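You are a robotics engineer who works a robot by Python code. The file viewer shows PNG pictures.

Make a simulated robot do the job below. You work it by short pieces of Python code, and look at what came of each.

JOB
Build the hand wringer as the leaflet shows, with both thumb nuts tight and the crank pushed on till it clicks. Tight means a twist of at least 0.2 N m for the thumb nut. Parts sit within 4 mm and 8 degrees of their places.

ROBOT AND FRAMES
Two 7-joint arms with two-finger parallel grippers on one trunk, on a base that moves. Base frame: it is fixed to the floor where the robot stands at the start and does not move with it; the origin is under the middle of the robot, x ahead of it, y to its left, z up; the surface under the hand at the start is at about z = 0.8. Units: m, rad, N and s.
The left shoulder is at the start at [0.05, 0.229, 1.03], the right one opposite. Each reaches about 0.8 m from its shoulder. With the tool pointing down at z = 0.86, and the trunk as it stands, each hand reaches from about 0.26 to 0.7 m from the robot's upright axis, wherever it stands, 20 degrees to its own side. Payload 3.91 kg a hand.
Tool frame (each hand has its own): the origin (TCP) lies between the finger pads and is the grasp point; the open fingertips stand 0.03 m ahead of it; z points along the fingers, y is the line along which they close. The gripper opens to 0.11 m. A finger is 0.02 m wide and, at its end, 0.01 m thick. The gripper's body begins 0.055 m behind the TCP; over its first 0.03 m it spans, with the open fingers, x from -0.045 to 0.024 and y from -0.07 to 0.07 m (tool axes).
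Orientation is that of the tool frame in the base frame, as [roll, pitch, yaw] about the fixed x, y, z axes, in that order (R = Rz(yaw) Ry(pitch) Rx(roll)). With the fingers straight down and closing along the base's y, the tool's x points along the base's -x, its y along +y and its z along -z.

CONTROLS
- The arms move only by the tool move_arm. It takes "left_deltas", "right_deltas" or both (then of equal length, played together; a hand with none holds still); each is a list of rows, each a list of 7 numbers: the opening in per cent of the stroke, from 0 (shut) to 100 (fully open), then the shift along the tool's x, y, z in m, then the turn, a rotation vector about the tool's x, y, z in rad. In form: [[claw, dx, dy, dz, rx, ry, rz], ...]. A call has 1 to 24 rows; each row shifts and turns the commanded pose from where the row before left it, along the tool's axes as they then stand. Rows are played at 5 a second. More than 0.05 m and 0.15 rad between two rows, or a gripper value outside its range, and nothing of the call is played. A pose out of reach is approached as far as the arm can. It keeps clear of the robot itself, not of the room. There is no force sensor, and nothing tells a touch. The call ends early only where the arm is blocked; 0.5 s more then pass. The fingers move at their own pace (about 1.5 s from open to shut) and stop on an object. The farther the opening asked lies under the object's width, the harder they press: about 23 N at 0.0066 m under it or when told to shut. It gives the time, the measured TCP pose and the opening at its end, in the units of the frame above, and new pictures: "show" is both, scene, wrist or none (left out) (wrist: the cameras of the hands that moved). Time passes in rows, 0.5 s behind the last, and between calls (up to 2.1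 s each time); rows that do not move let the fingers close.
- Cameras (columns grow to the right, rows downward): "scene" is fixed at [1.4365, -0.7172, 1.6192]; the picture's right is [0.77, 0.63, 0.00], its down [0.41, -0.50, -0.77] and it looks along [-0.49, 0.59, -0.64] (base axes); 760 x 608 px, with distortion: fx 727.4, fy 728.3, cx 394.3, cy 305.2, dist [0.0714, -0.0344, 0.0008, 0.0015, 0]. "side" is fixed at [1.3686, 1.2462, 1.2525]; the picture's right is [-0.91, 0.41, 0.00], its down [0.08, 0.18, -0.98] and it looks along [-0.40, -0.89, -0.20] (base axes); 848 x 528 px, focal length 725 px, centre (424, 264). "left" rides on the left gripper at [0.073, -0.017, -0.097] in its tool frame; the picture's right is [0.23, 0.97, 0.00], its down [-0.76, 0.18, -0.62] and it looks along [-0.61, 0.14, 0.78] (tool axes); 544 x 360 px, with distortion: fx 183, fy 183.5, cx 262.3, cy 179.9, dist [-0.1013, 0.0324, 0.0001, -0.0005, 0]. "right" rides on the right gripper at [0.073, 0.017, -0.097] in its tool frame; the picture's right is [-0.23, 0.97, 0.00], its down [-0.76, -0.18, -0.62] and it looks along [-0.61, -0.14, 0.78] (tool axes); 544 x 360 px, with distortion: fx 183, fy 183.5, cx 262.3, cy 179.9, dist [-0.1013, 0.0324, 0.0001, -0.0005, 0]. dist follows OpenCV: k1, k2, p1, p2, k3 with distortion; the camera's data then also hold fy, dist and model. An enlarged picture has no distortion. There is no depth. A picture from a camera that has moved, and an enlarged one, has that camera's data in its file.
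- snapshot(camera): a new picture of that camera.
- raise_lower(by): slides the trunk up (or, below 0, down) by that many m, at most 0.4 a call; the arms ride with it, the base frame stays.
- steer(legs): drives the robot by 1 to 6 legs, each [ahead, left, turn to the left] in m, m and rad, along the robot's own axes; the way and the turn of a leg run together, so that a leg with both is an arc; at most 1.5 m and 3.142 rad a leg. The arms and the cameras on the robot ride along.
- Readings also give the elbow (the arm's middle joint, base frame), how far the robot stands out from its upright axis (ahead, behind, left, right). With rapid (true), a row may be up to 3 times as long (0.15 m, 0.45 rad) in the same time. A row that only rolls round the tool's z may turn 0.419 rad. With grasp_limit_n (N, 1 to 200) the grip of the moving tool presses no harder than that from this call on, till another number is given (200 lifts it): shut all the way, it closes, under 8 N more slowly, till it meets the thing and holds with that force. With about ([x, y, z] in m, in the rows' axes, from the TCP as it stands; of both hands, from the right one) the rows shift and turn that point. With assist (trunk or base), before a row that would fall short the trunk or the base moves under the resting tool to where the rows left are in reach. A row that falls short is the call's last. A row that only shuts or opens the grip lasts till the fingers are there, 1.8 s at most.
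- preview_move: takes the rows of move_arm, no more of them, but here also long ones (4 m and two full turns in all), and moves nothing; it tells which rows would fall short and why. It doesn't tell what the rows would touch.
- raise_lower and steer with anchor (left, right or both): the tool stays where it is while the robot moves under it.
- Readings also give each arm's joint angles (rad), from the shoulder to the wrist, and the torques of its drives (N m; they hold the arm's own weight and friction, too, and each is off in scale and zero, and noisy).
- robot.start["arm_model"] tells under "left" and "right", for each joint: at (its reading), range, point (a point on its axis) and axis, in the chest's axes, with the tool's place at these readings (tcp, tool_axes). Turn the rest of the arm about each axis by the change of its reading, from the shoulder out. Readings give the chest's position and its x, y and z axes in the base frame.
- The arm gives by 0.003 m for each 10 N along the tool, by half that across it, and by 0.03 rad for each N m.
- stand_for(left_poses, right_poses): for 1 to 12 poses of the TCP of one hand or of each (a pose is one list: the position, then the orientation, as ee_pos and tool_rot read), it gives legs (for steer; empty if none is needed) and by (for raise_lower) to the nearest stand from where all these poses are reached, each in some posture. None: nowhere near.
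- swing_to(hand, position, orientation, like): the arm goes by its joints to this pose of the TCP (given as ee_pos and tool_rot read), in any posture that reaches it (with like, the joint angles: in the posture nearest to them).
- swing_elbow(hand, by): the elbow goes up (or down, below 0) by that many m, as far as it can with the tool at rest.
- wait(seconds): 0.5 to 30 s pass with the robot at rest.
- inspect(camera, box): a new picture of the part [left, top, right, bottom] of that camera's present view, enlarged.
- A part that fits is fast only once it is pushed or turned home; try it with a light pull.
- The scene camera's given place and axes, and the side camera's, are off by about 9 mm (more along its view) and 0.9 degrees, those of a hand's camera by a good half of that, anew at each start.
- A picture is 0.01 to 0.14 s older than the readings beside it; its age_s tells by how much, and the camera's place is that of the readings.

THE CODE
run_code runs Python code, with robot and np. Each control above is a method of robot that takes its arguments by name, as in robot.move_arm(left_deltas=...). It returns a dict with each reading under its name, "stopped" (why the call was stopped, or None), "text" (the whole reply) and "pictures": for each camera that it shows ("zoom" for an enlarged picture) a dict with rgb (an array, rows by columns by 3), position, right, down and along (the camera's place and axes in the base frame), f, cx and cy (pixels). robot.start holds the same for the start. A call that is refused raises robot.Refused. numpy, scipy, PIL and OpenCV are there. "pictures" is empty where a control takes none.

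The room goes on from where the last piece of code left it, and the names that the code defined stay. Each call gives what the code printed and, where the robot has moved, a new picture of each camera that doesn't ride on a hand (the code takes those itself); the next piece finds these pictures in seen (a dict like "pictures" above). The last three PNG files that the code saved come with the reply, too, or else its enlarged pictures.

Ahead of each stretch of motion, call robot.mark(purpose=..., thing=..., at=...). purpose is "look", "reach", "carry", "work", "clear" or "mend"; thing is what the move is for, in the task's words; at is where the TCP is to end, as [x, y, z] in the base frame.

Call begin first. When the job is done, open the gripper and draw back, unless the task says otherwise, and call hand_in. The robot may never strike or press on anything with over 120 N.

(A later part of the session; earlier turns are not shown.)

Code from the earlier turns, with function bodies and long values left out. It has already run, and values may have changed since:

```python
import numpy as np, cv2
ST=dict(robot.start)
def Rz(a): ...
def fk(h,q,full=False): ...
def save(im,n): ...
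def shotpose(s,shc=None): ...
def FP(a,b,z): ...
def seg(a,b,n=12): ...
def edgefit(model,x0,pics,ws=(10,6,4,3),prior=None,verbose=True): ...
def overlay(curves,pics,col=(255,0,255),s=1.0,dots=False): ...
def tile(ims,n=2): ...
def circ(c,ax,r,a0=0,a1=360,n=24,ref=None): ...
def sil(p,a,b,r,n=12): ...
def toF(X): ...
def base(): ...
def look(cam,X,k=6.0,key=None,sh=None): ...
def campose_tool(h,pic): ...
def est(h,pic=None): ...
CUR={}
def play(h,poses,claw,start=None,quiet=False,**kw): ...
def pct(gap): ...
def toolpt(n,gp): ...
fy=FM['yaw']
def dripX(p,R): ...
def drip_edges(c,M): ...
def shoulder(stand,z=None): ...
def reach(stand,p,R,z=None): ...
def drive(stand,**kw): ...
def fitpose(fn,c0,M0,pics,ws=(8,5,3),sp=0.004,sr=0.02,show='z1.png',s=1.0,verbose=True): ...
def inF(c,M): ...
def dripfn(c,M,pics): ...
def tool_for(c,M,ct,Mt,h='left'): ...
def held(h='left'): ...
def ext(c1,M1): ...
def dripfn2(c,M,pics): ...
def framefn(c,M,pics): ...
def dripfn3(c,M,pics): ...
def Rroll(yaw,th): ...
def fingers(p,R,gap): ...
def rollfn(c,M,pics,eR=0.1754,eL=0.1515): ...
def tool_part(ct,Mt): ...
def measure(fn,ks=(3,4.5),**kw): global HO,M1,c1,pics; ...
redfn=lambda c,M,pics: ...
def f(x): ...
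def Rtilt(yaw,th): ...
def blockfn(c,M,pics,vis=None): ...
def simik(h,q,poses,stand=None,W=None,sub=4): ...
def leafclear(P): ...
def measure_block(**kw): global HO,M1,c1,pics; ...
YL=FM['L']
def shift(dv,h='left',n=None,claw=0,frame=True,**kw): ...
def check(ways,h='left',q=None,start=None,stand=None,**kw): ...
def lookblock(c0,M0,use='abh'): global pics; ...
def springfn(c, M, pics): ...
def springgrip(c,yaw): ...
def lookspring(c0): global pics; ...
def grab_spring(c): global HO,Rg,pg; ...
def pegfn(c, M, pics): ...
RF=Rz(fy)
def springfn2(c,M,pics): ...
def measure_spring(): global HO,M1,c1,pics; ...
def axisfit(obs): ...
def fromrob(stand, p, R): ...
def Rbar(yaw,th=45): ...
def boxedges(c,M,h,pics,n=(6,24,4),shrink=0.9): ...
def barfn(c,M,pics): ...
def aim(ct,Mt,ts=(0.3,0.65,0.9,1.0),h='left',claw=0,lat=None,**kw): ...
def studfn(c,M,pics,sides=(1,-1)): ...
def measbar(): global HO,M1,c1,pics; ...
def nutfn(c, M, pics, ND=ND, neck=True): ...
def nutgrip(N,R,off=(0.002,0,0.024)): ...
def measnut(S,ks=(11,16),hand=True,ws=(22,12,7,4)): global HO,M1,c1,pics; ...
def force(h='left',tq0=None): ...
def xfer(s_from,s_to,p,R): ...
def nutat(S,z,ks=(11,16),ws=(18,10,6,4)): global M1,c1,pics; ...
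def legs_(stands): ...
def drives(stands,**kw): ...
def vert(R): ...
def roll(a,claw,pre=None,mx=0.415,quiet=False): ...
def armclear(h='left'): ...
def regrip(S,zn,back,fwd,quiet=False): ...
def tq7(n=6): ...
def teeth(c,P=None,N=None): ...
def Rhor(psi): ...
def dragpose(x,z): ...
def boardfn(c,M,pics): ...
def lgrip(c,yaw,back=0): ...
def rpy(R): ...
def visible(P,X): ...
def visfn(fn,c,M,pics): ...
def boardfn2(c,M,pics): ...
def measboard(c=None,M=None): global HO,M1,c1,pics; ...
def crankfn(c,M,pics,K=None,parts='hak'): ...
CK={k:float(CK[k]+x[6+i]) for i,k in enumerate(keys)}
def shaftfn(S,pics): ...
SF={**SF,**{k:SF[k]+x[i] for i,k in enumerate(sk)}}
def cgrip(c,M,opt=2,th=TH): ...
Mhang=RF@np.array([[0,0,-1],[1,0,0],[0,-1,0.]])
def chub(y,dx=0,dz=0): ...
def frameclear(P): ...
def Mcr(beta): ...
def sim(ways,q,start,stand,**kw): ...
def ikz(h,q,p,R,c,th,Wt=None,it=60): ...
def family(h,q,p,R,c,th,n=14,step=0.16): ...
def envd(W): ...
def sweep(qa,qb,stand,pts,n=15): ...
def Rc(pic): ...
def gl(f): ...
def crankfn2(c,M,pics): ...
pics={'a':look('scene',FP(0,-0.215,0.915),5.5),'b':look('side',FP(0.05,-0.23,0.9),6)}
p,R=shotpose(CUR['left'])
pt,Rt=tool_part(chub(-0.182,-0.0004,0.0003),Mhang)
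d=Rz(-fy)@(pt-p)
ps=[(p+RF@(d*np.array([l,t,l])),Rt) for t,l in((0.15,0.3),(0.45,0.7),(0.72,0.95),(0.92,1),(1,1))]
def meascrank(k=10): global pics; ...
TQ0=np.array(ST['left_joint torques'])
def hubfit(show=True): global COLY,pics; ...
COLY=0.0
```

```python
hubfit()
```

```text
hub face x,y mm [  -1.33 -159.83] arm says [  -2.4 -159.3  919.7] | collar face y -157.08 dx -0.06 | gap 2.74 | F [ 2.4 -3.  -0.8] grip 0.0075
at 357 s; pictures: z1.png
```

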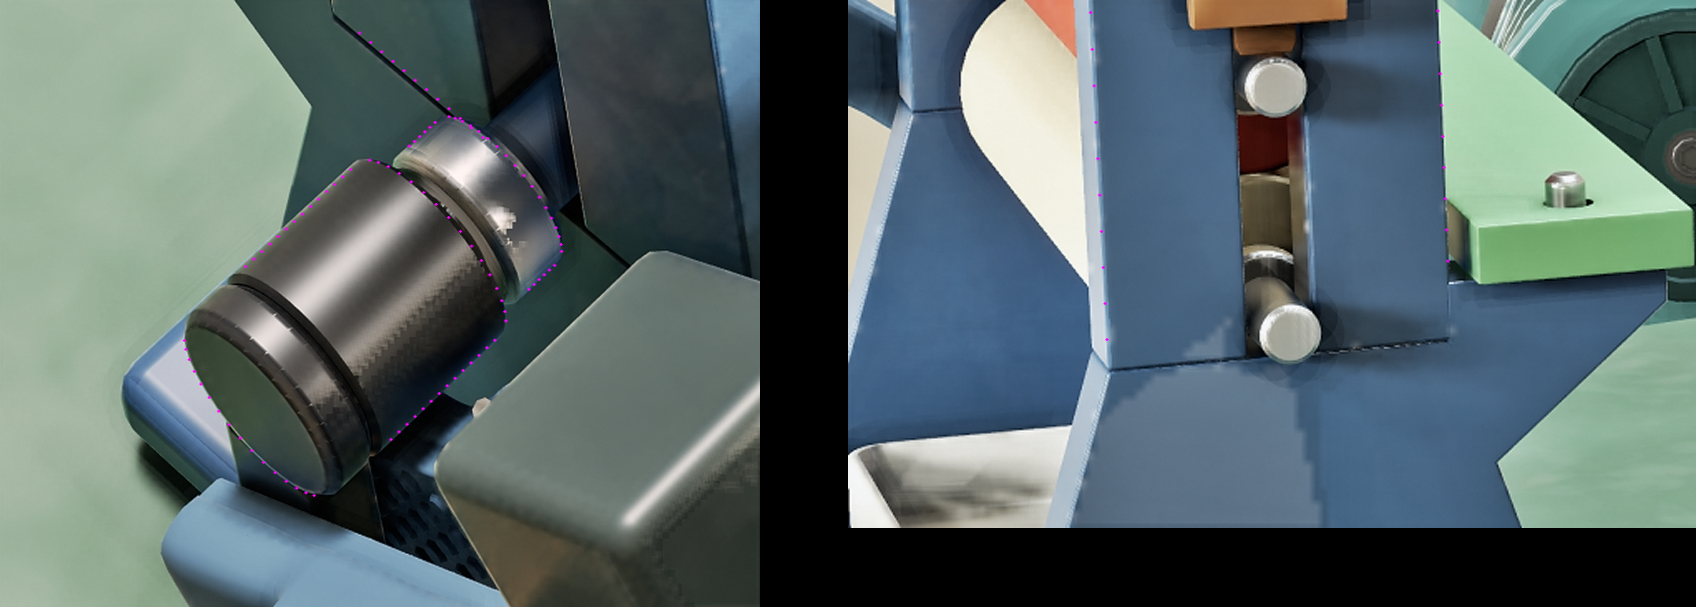

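```python
robot.mark(purpose='work',thing='crank',at=[1.0911,-0.4879,0.9051])
shift([[0.00015,0.001,0],[0.0003,0.002,0]])
hubfit()
```

```text
t 357.2 rows 2 p [ 1.0909 -0.4894  0.9052] err mm [-0.2194 -1.509   0.0947] rot err deg [ 0.1045  0.0084 -0.0293] gap 0.0075 
 q [-0.499, 1.937, -0.637, 1.742, -1.005, 1.4, 0.073] elb [1.1186, -0.4813, 1.2823] tq [3.26, 11.59, 0.26, -1.65, -0.42, 1.61, 0.0]
hub face x,y mm [  -1.23 -158.79] arm says [  -2.3 -158.9  919.8] | collar face y -157.08 dx -0.04 | gap 1.71 | F [ 2.  -5.3 -1.8] grip 0.0075
at 357 s; pictures: scene, side, z1.png
```

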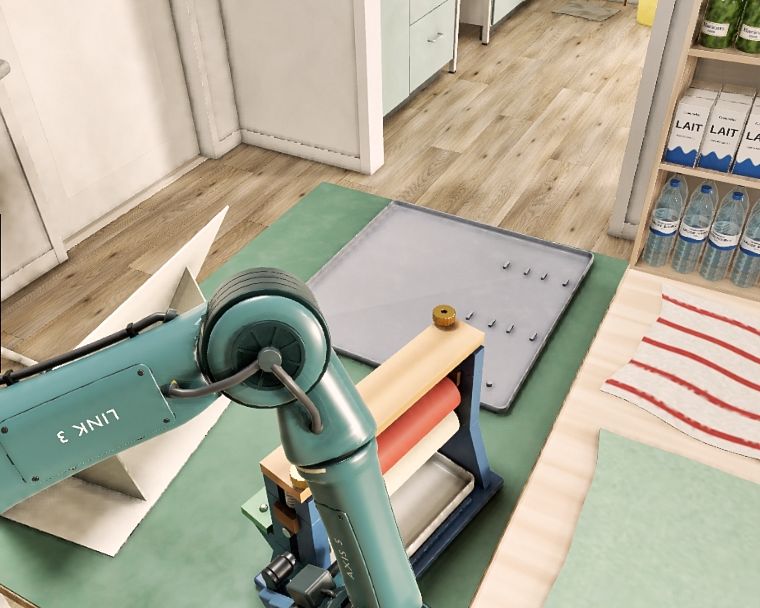

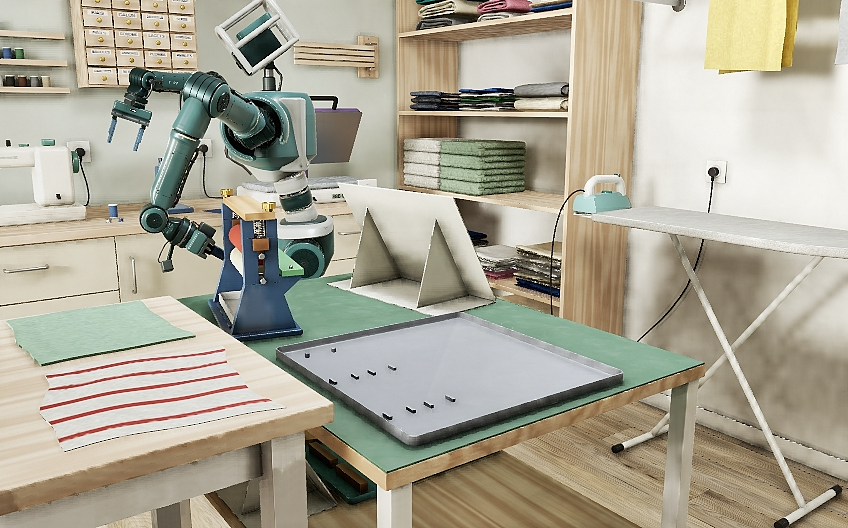

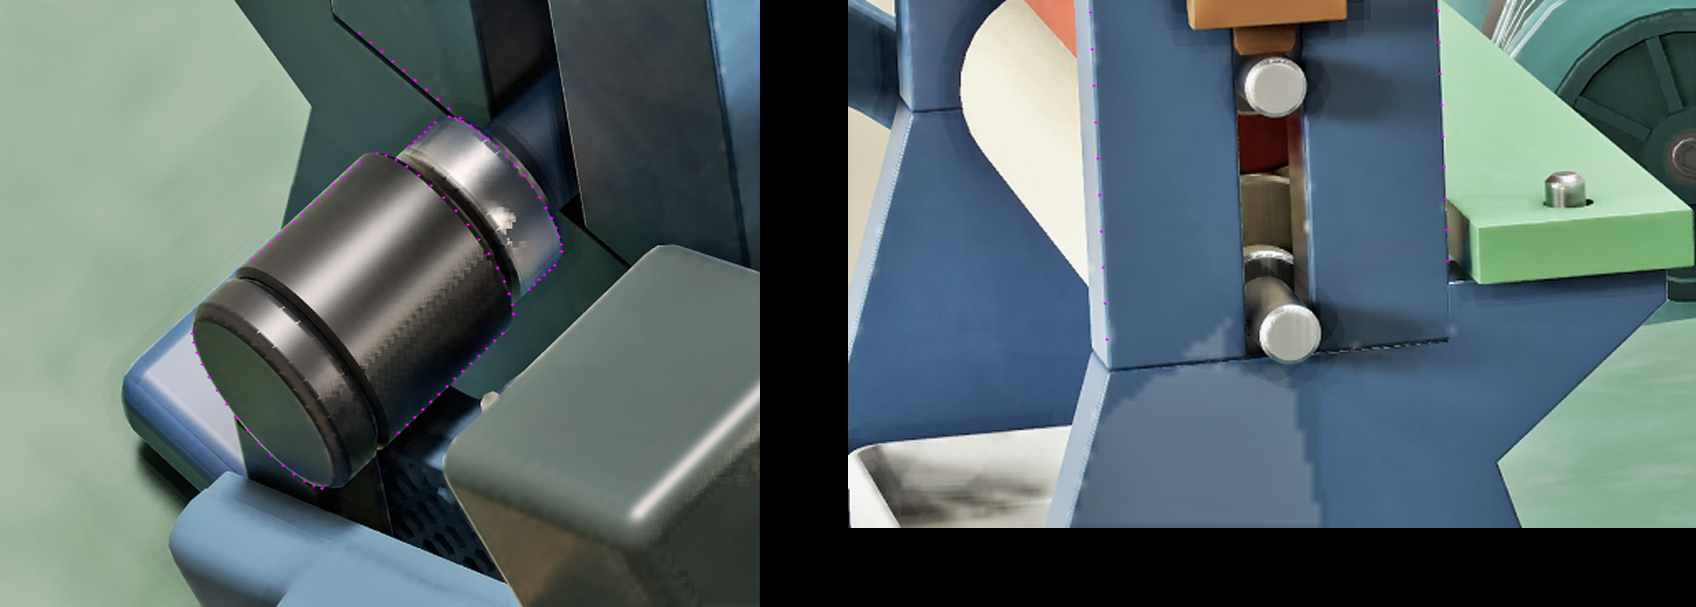

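```python
shift([[0.0001,0.001,0],[0.0002,0.002,0]])
hubfit()
```

```text
t 357.9 rows 2 p [ 1.0911 -0.4878  0.9051] err mm [-0.0081 -0.4305 -0.0226] rot err deg [-0.0798 -0.0773  0.0054] gap 0.0075 
 q [-0.499, 1.936, -0.639, 1.737, -1.005, 1.398, 0.068] elb [1.1208, -0.4815, 1.2832] tq [4.09, 13.21, 0.36, -2.59, -0.82, 2.2, 0.01]
hub face x,y mm [  -0.72 -157.96] arm says [  -2.1 -157.3  919.7] | collar face y -157.08 dx -0.02 | gap 0.88 | F [ 0.1 -7.3 -5.8] grip 0.0075
at 358 s; pictures: scene, side, z1.png
```

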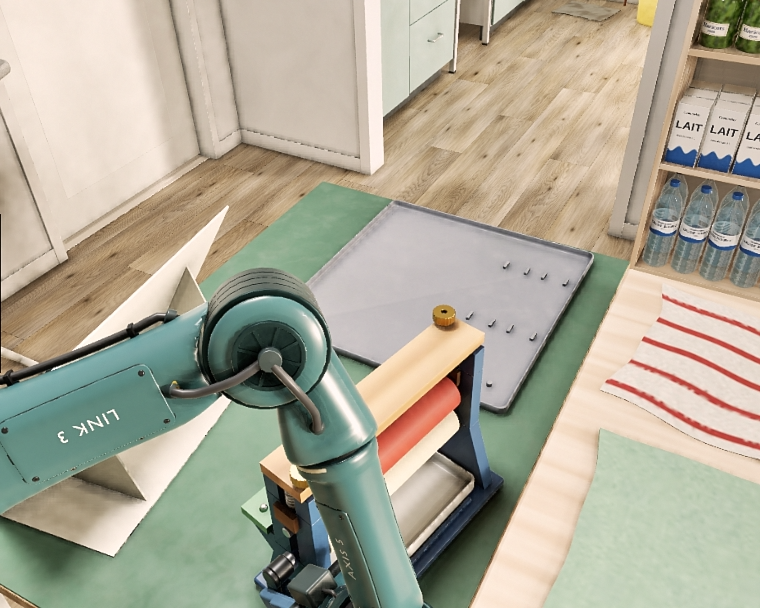

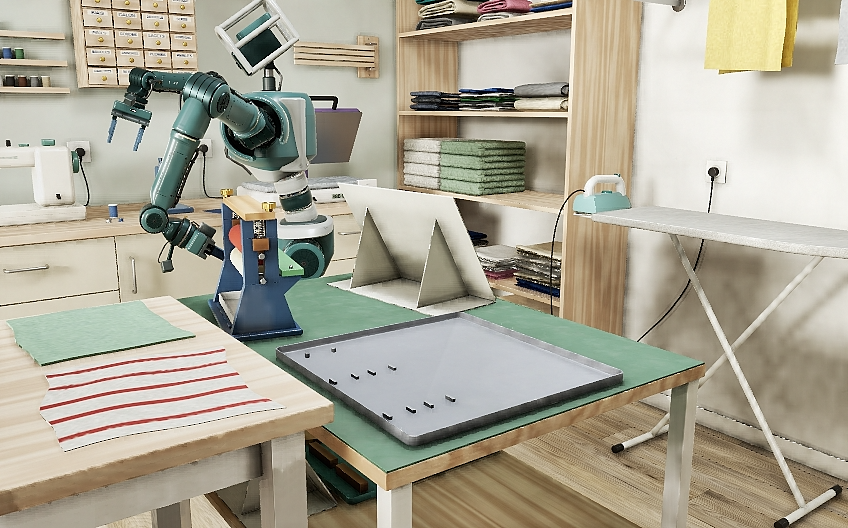

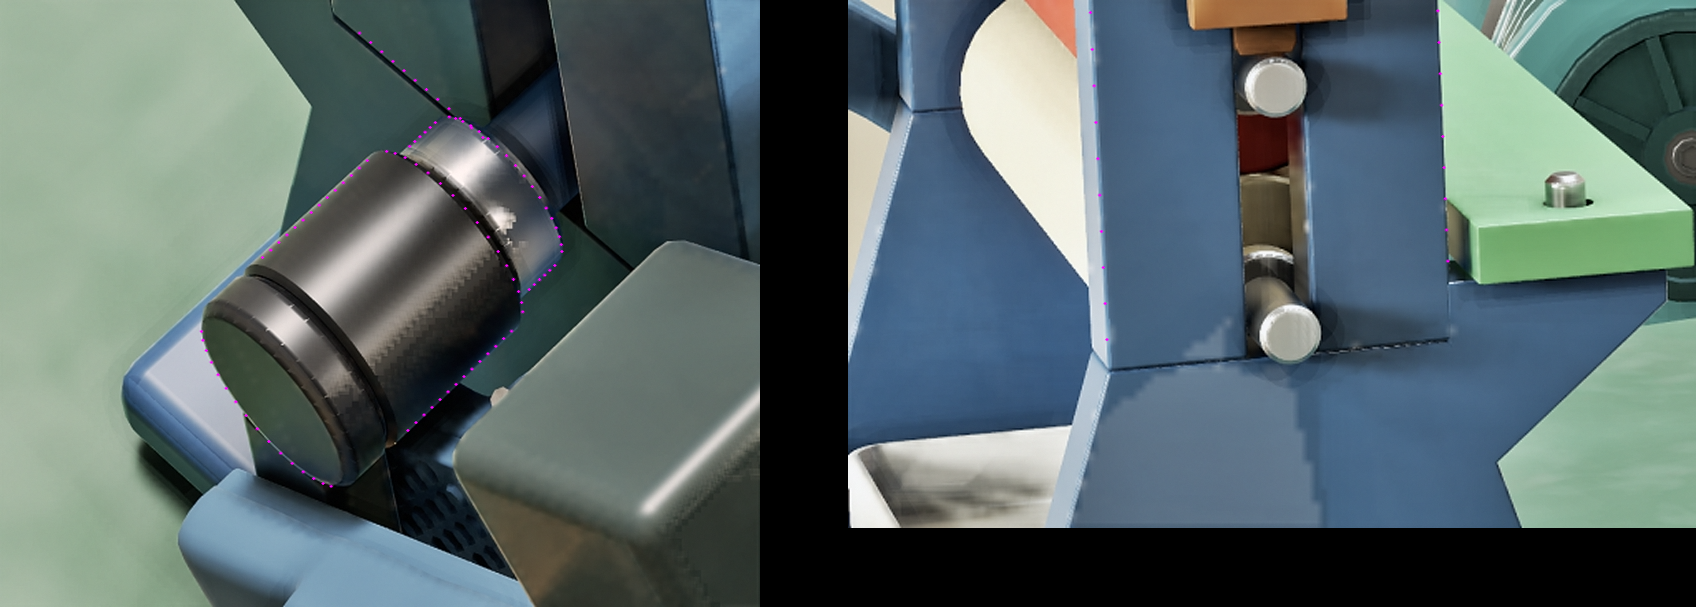

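```python
shift([[0,0.001,0],[0,0.002,0]])
hubfit()
```

```text
t 358.4 rows 2 p [ 1.0918 -0.4878  0.9054] err mm [ 0.6502 -1.9335  0.3061] rot err deg [-0.076  -0.0627  0.18  ] gap 0.0075 
 q [-0.497, 1.934, -0.642, 1.733, -1.002, 1.398, 0.065] elb [1.1208, -0.4815, 1.2832] tq [3.09, 13.82, -0.64, -3.79, -1.8, 2.35, -0.06]
hub face x,y mm [  -0.5  -158.01] arm says [  -1.5 -157.2  920. ] | collar face y -157.07 dx 0.05 | gap 0.94 | F [  1.2 -12.4  -5.2] grip 0.0075
at 358 s; pictures: scene, side, z1.png
```

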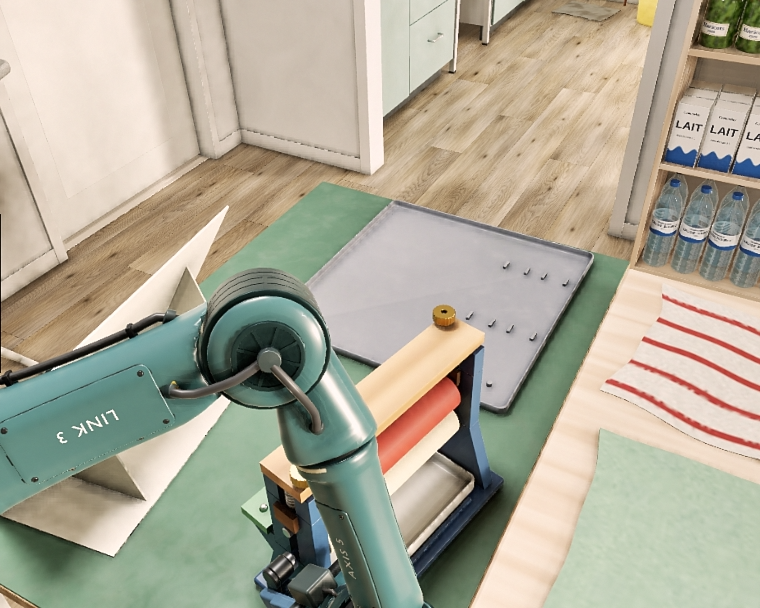

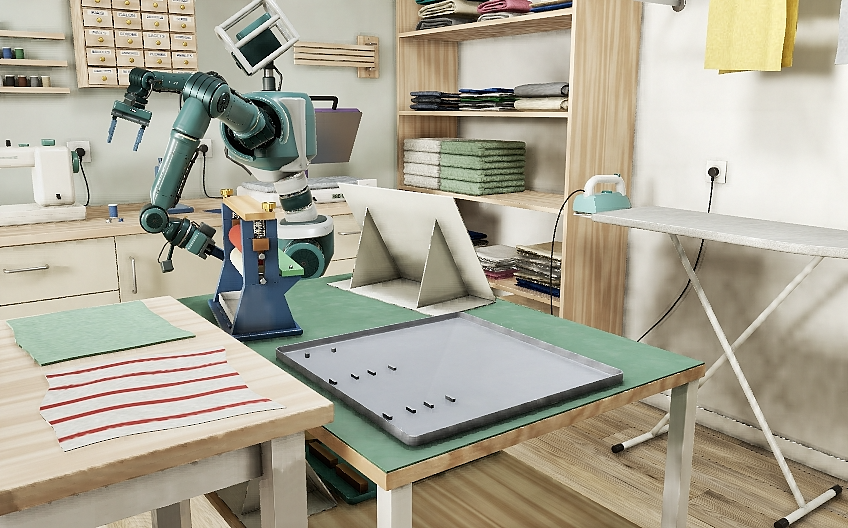

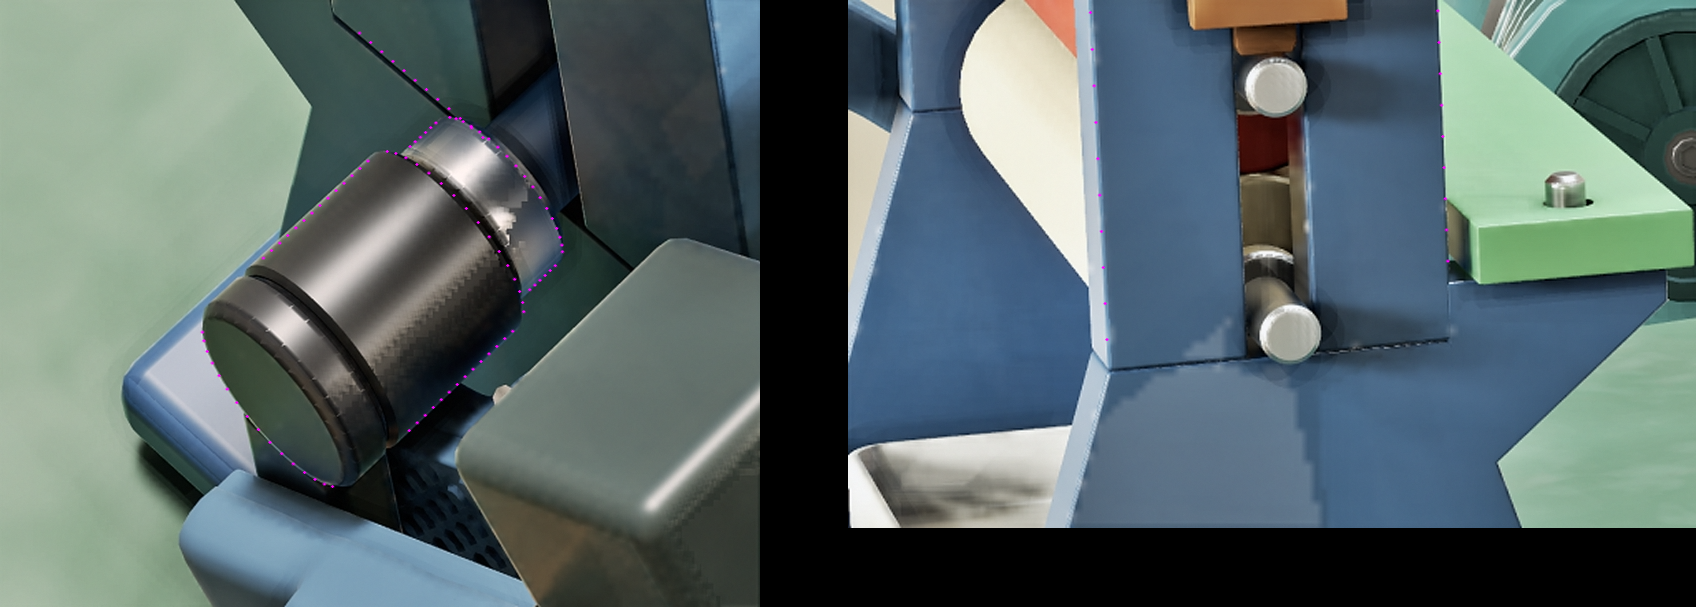

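```python
shift([[-0.0002,0.0015,0],[-0.0004,0.003,0]])
hubfit()
print(ST['text'])
```

```text
t 358.9 rows 2 p [ 1.0911 -0.4875  0.9055] err mm [-0.3744 -2.7388  0.0556] rot err deg [-0.1546 -0.0039  0.1371] gap 0.0076 
 q [-0.497, 1.932, -0.642, 1.73, -1.0, 1.4, 0.059] elb [1.1209, -0.4835, 1.2798] tq [2.68, 14.5, -1.86, -5.68, -3.05, 1.8, -0.11]
hub face x,y mm [  -0.51 -158.  ] arm says [  -2.3 -157.   920. ] | collar face y -157.07 dx 0.06 | gap 0.93 | F [  0.9 -19.1  -2.4] grip 0.0076
clock: 0.0
left_ee_pos: [0.3734, 0.3175, 1.0394]
left_tool_rot: [-3.14, 0.0, -3.14]
left_finger_gap: 0.1102
left_joint angles: [-0.246, 2.22, 0.552, 1.892, 2.239, -1.573, 0.585]
left_joint torques: [7.35, 6.42, 4.53, -3.56, 0.03, -0.07, 0.05]
left_elbow: [0.1146, 0.4681, 1.215]
right_ee_pos: [0.4834, -0.0599, 1.0894]
right_tool_rot: [-3.14, -0.001, 3.141]
right_finger_gap: 0.1101
right_joint angles: [1.948, 0.239, -1.321, 1.189, -1.332, 2.011, -2.093]
right_joint torques: [14.65, 0.85, 4.97, 0.49, -0.28, -0.06, 0.1]
right_elbow: [0.333, -0.2848, 1.1465]
trunk travel left (down, up): [-0.25, 0.253]
robot x, y, heading: [0.0034, -0.0034, -0.003]
stands out: [0.53, 0.295, 0.544, 0.353]
chest position: [-0.0009, -0.0006, 1.03]
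chest axes: [[1.0, 0.0, 0.0], [0.0, 1.0, 0.0], [0.0, 0.0, 1.0]]
at 359 s; pictures: scene, side, z1.png
```

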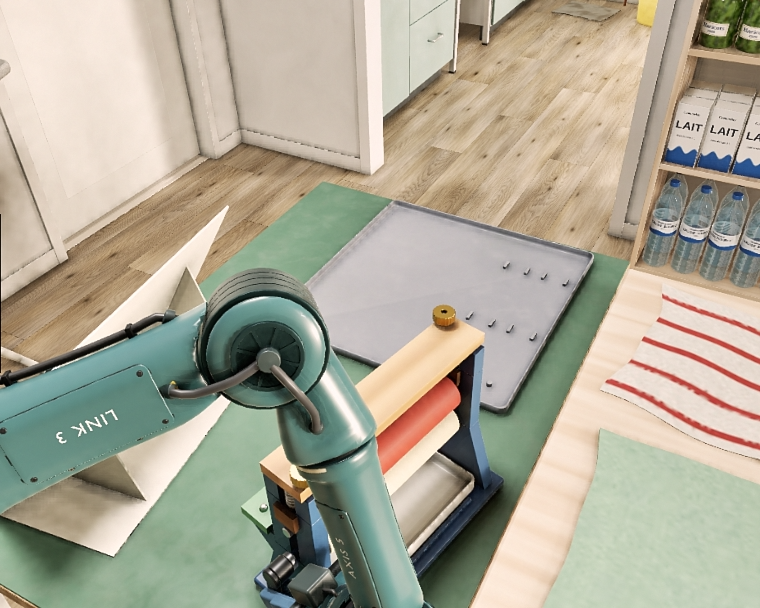

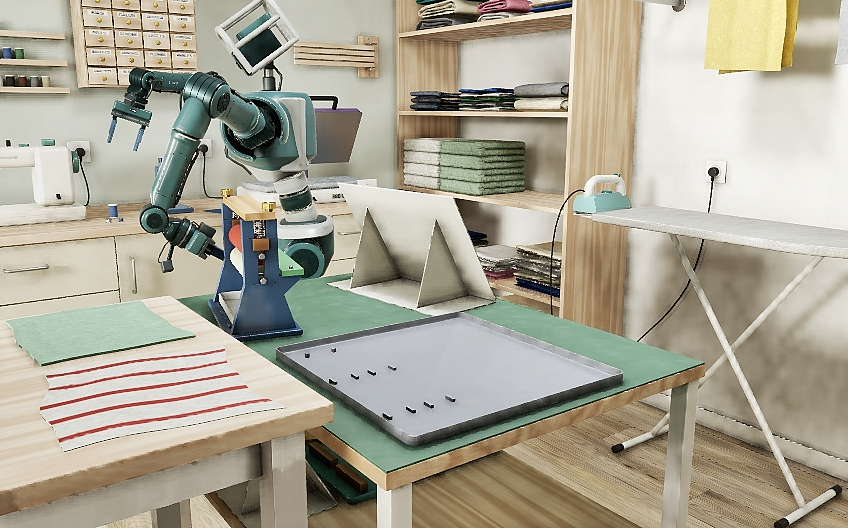

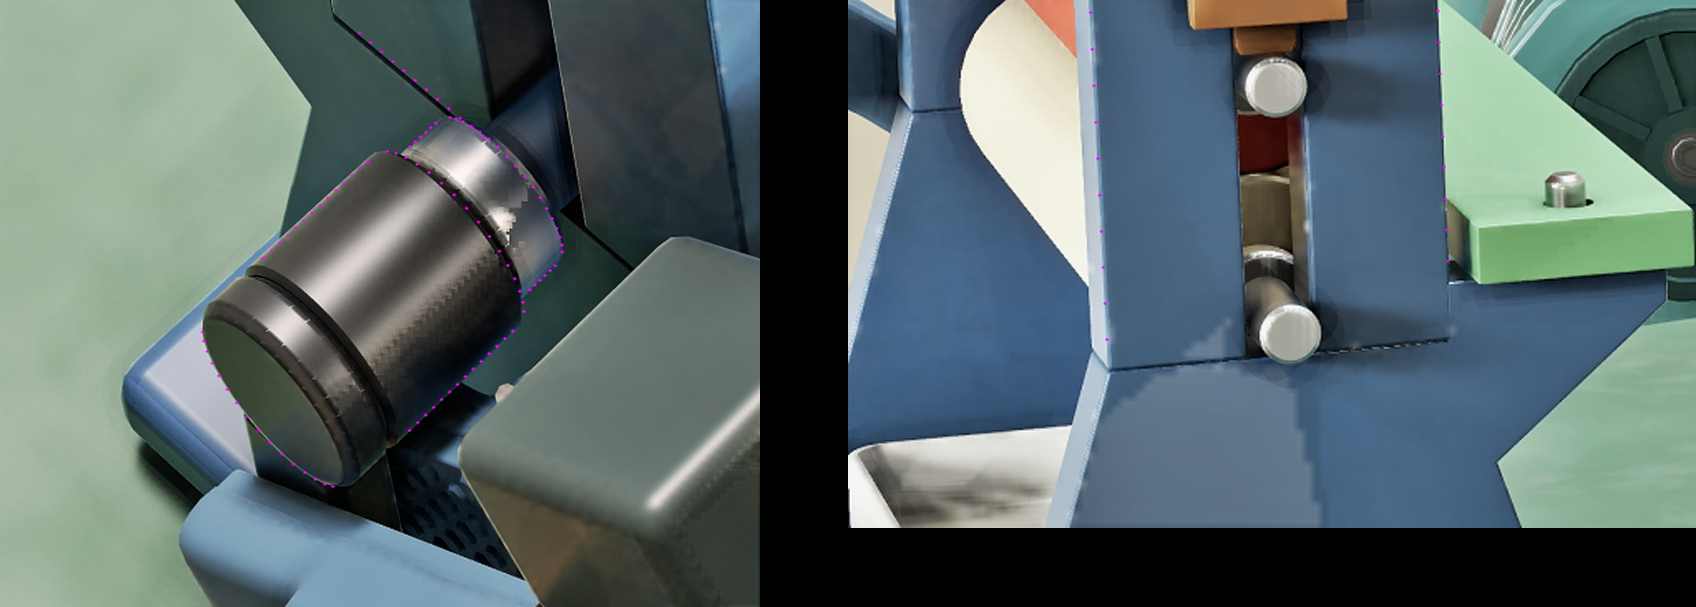

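```python
robot.mark(purpose='work',thing='crank',at=[1.0909,-0.4890,0.9052])
shift([[0,-0.003,0],[0,-0.006,0],[0,-0.009,0],[0,-0.0115,0]])
hubfit()
```

```text
t 360.0 rows 4 p [ 1.0918 -0.4879  0.9053] err mm [ 0.9705 11.107  -0.1841] rot err deg [ 0.4453  0.1065 -0.6174] gap 0.0075 
 q [-0.499, 1.936, -0.634, 1.742, -1.012, 1.401, 0.077] elb [1.12, -0.4816, 1.2829] tq [3.97, 10.02, 2.4, 1.22, 1.29, 1.34, 0.14]
hub face x,y mm [  -0.43 -158.07] arm says [  -1.3 -157.2  920. ] | collar face y -157.06 dx 0.05 | gap 1.01 | F [ 1.5  4.8 -2.3] grip 0.0075
at 360 s; pictures: scene, side, z1.png
```

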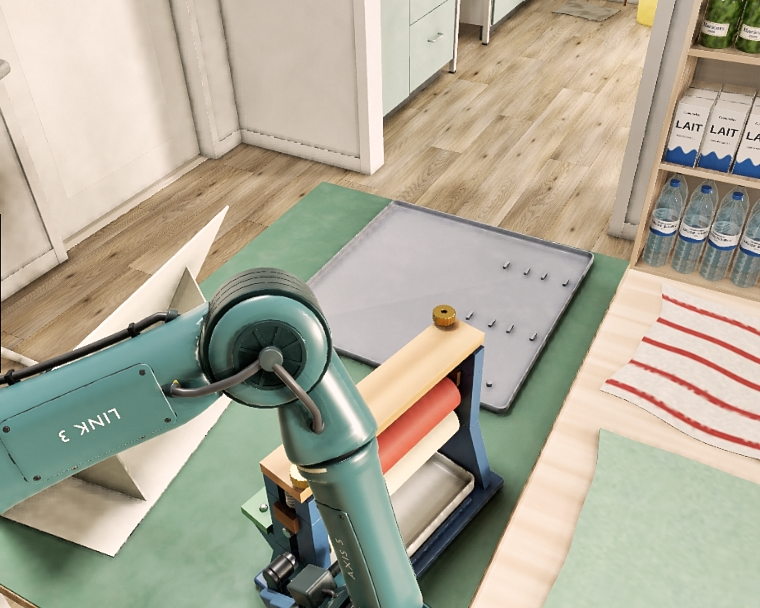

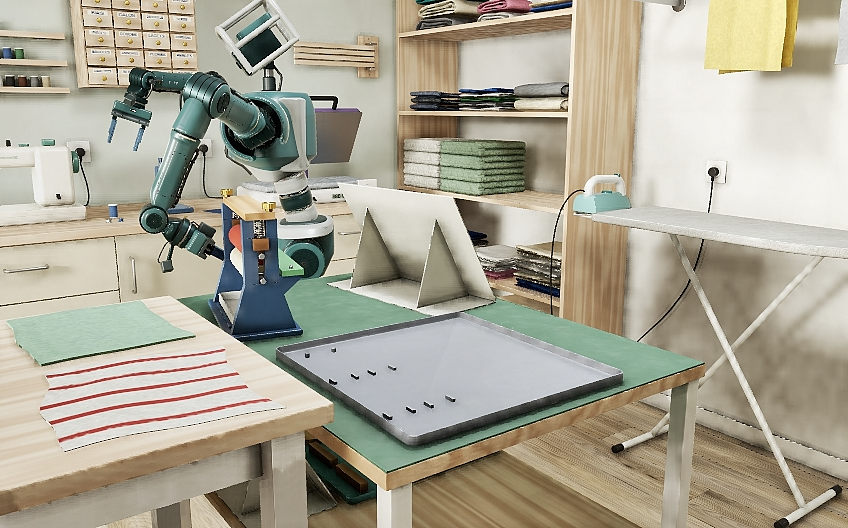

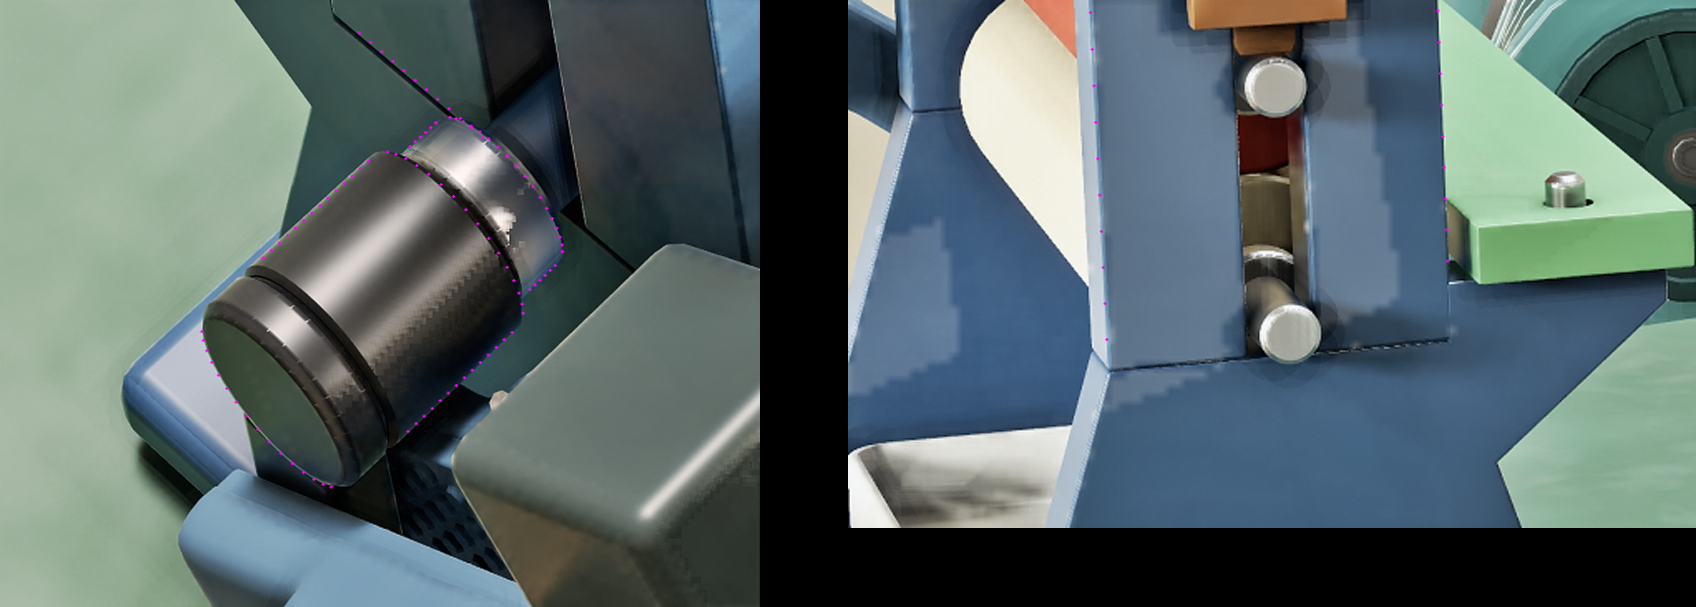

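```python
shift([[0,-0.00125,0],[0,-0.0025,0]])
hubfit()
```

```text
t 360.9 rows 2 p [ 1.0916 -0.494   0.9063] err mm [-0.1942 -3.6226  0.9951] rot err deg [-0.1364  0.1189  0.2748] gap 0.0075 
 q [-0.501, 1.934, -0.625, 1.751, -1.009, 1.405, 0.089] elb [1.12, -0.4816, 1.2829] tq [3.7, 10.18, 1.7, -1.18, 0.13, 1.04, 0.07]
hub face x,y mm [  -0.15 -163.32] arm says [  -1.5 -163.4  921. ] | collar face y -157.09 dx 0.1 | gap 6.23 | F [ 0.4 -1.7  2. ] grip 0.0075
at 361 s; pictures: scene, side, z1.png
```

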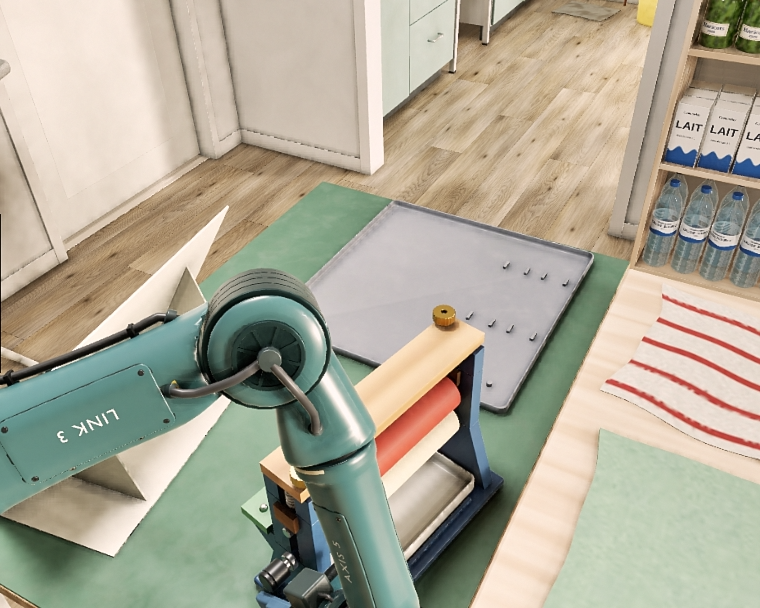

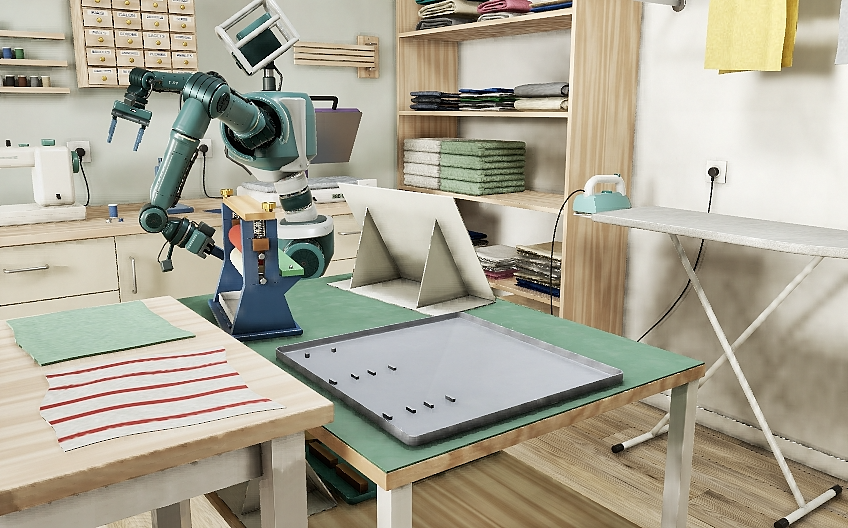

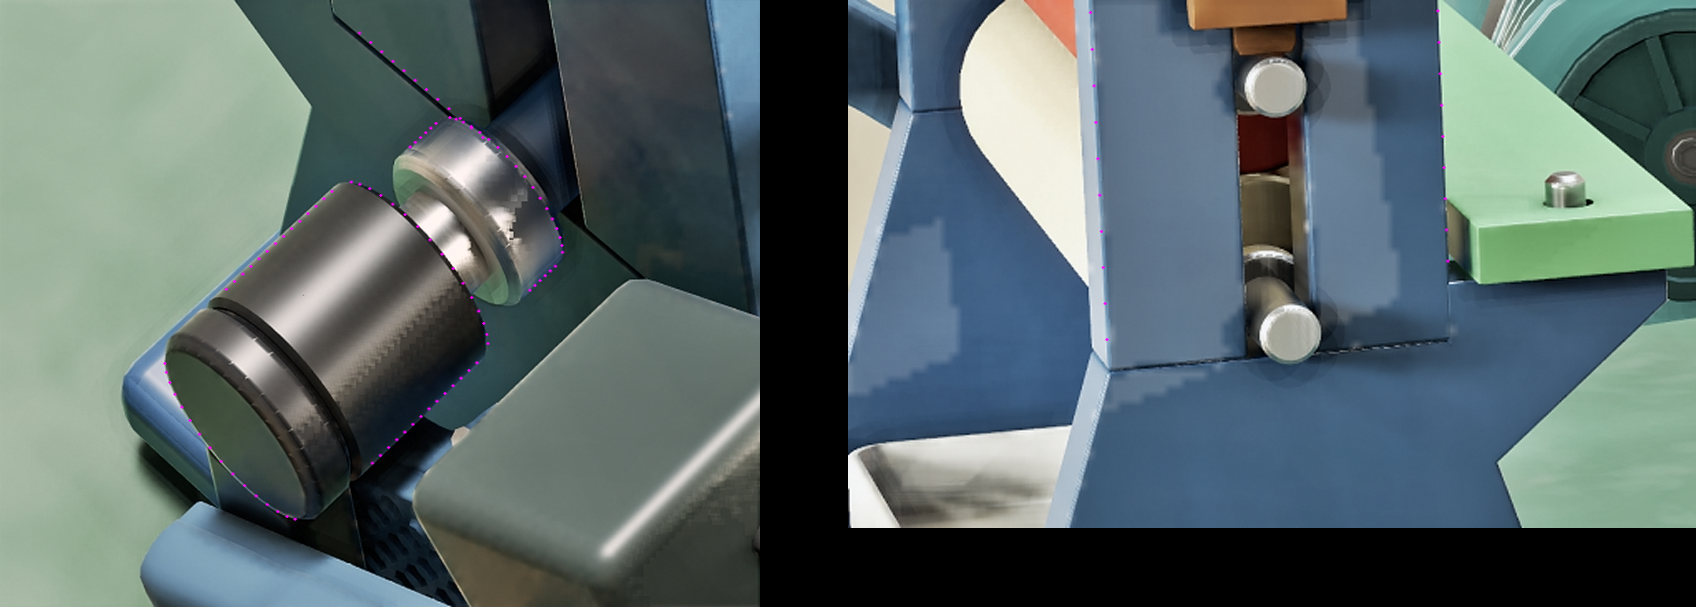

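```python
c,M=held();inF(c,M@Mhang.T@RF)
p,R=shotpose(CUR['left'])
tgt=p+RF@[-0.0002,-0.0142,-0.0008]
robot.mark(purpose='mend',thing='crank',at=[float(v) for v in tgt])
shift([[-0.0001,-0.004,-0.0004],[-0.0002,-0.010,-0.0008],[-0.0002,-0.0142,-0.0008]])
robot.wait(seconds=0.5) if False else None
hubfit()
c,M=held();inF(c,M@Mhang.T@RF)
```

```text
in frame mm [  -1.5 -163.4  921. ] rot deg [ 0.1  -0.05  0.4 ]
t 361.9 rows 3 p [ 1.093  -0.5095  0.9047] err mm [ 1.9471 -1.3476 -0.8445] rot err deg [ 0.0661 -0.0413 -0.0909] gap 0.0075 
 q [-0.532, 1.943, -0.576, 1.789, -1.0, 1.396, 0.134] elb [1.1211, -0.4878, 1.2796] tq [4.89, 10.56, 1.2, -0.66, 0.28, 0.92, 0.0]
hub face x,y mm [   1.24 -179.34] arm says [   0.3 -178.9  919.3] | collar face y -157.1 dx 0.17 | gap 22.23 | F [ 0.  -0.6  0.1] grip 0.0075
in frame mm [   0.3 -178.9  919.3] rot deg [ 0.16 -0.09  0.31]
at 362 s; pictures: scene, side, z1.png
```

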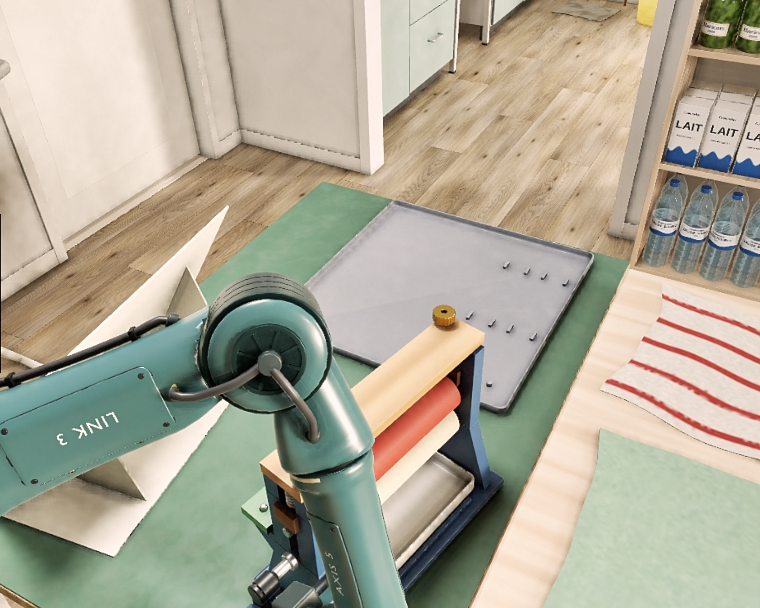

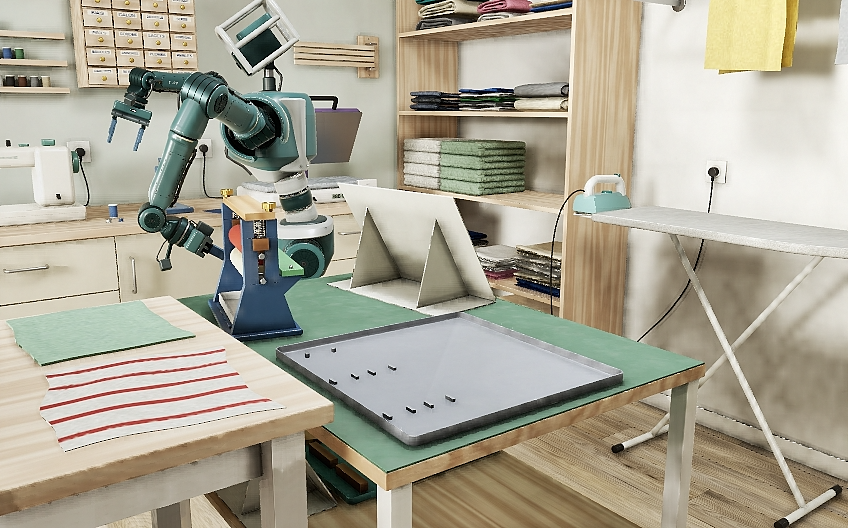

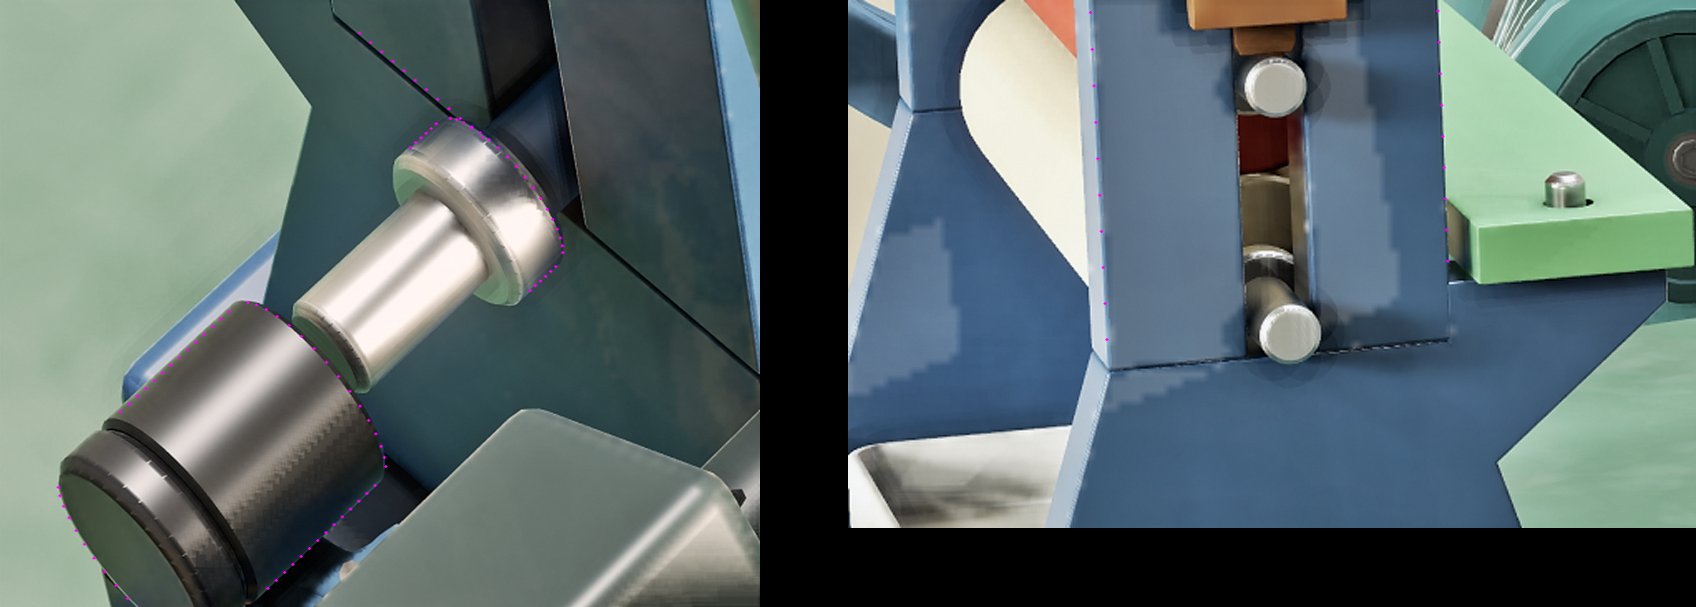

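```python
robot.mark(purpose='work',thing='crank',at=[1.0913,-0.4878,0.9053])
shift([[-0.0004,0.0017,0.0002],[-0.0007,0.0035,0.0004]])
hubfit()
c,M=held();inF(c,M@Mhang.T@RF)
```

```text
t 362.6 rows 2 p [ 1.0916 -0.505   0.9055] err mm [-0.7406  0.9957  0.433 ] rot err deg [-0.0852 -0.0773  0.0374] gap 0.0075 
 q [-0.525, 1.946, -0.592, 1.782, -0.997, 1.393, 0.119] elb [1.1198, -0.4848, 1.2808] tq [3.74, 9.76, 1.6, -0.95, 0.11, 0.97, 0.07]
hub face x,y mm [   0.31 -175.43] arm says [  -1.2 -174.4  920.1] | collar face y -157.1 dx 0.2 | gap 18.33 | F [ 0.8 -1.2  3. ] grip 0.0075
in frame mm [  -1.2 -174.4  920.1] rot deg [ 0.08 -0.17  0.34]
at 363 s; pictures: scene, side, z1.png
```

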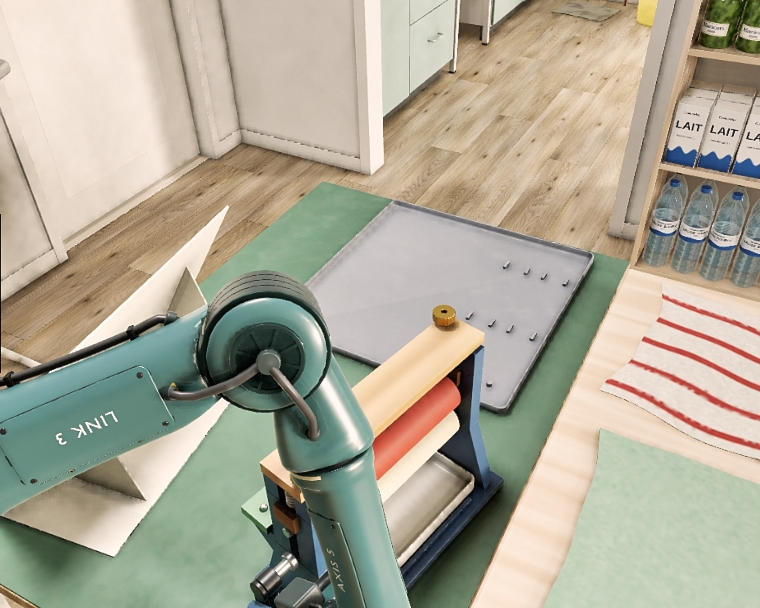

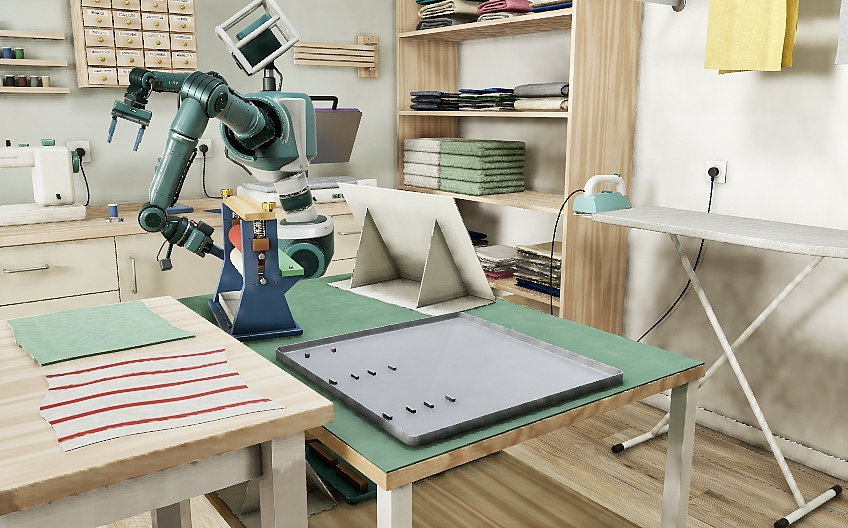

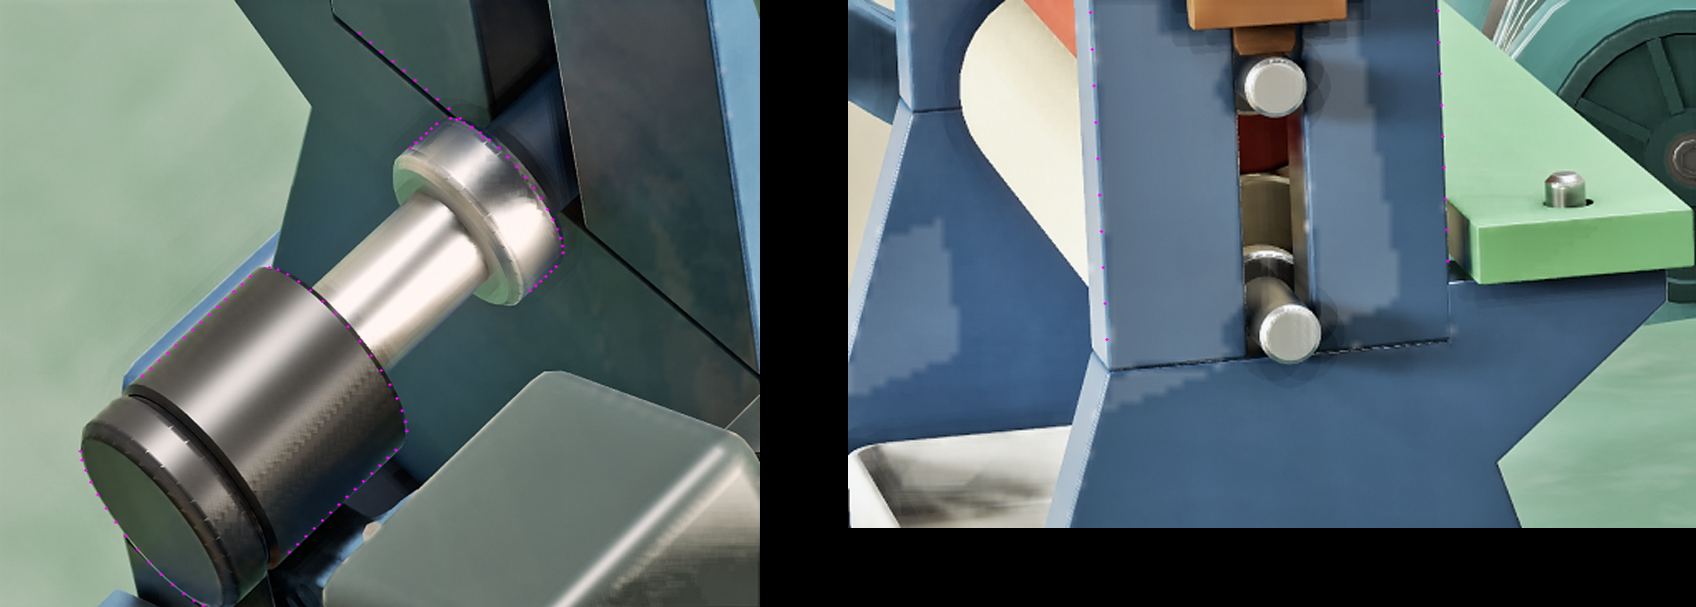

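```python
shift([[-0.0006,0.0015,0],[-0.0006,0.004,0],[-0.0005,0.008,0],[-0.0004,0.012,0]])
hubfit()
```

```text
t 363.9 rows 4 p [ 1.0918 -0.4924  0.9053] err mm [ 0.2944  0.6071 -0.2103] rot err deg [0.032  0.1154 0.0188] gap 0.0075 
 q [-0.52, 1.944, -0.62, 1.751, -0.998, 1.393, 0.08] elb [1.1233, -0.482, 1.2818] tq [4.14, 10.04, 1.24, -1.37, 0.1, 0.9, 0.04]
hub face x,y mm [  -0.33 -163.16] arm says [  -1.3 -161.8  919.9] | collar face y -157.09 dx 0.08 | gap 6.07 | F [ 0.3 -2.2  2.7] grip 0.0075
at 364 s; pictures: scene, side, z1.png
```

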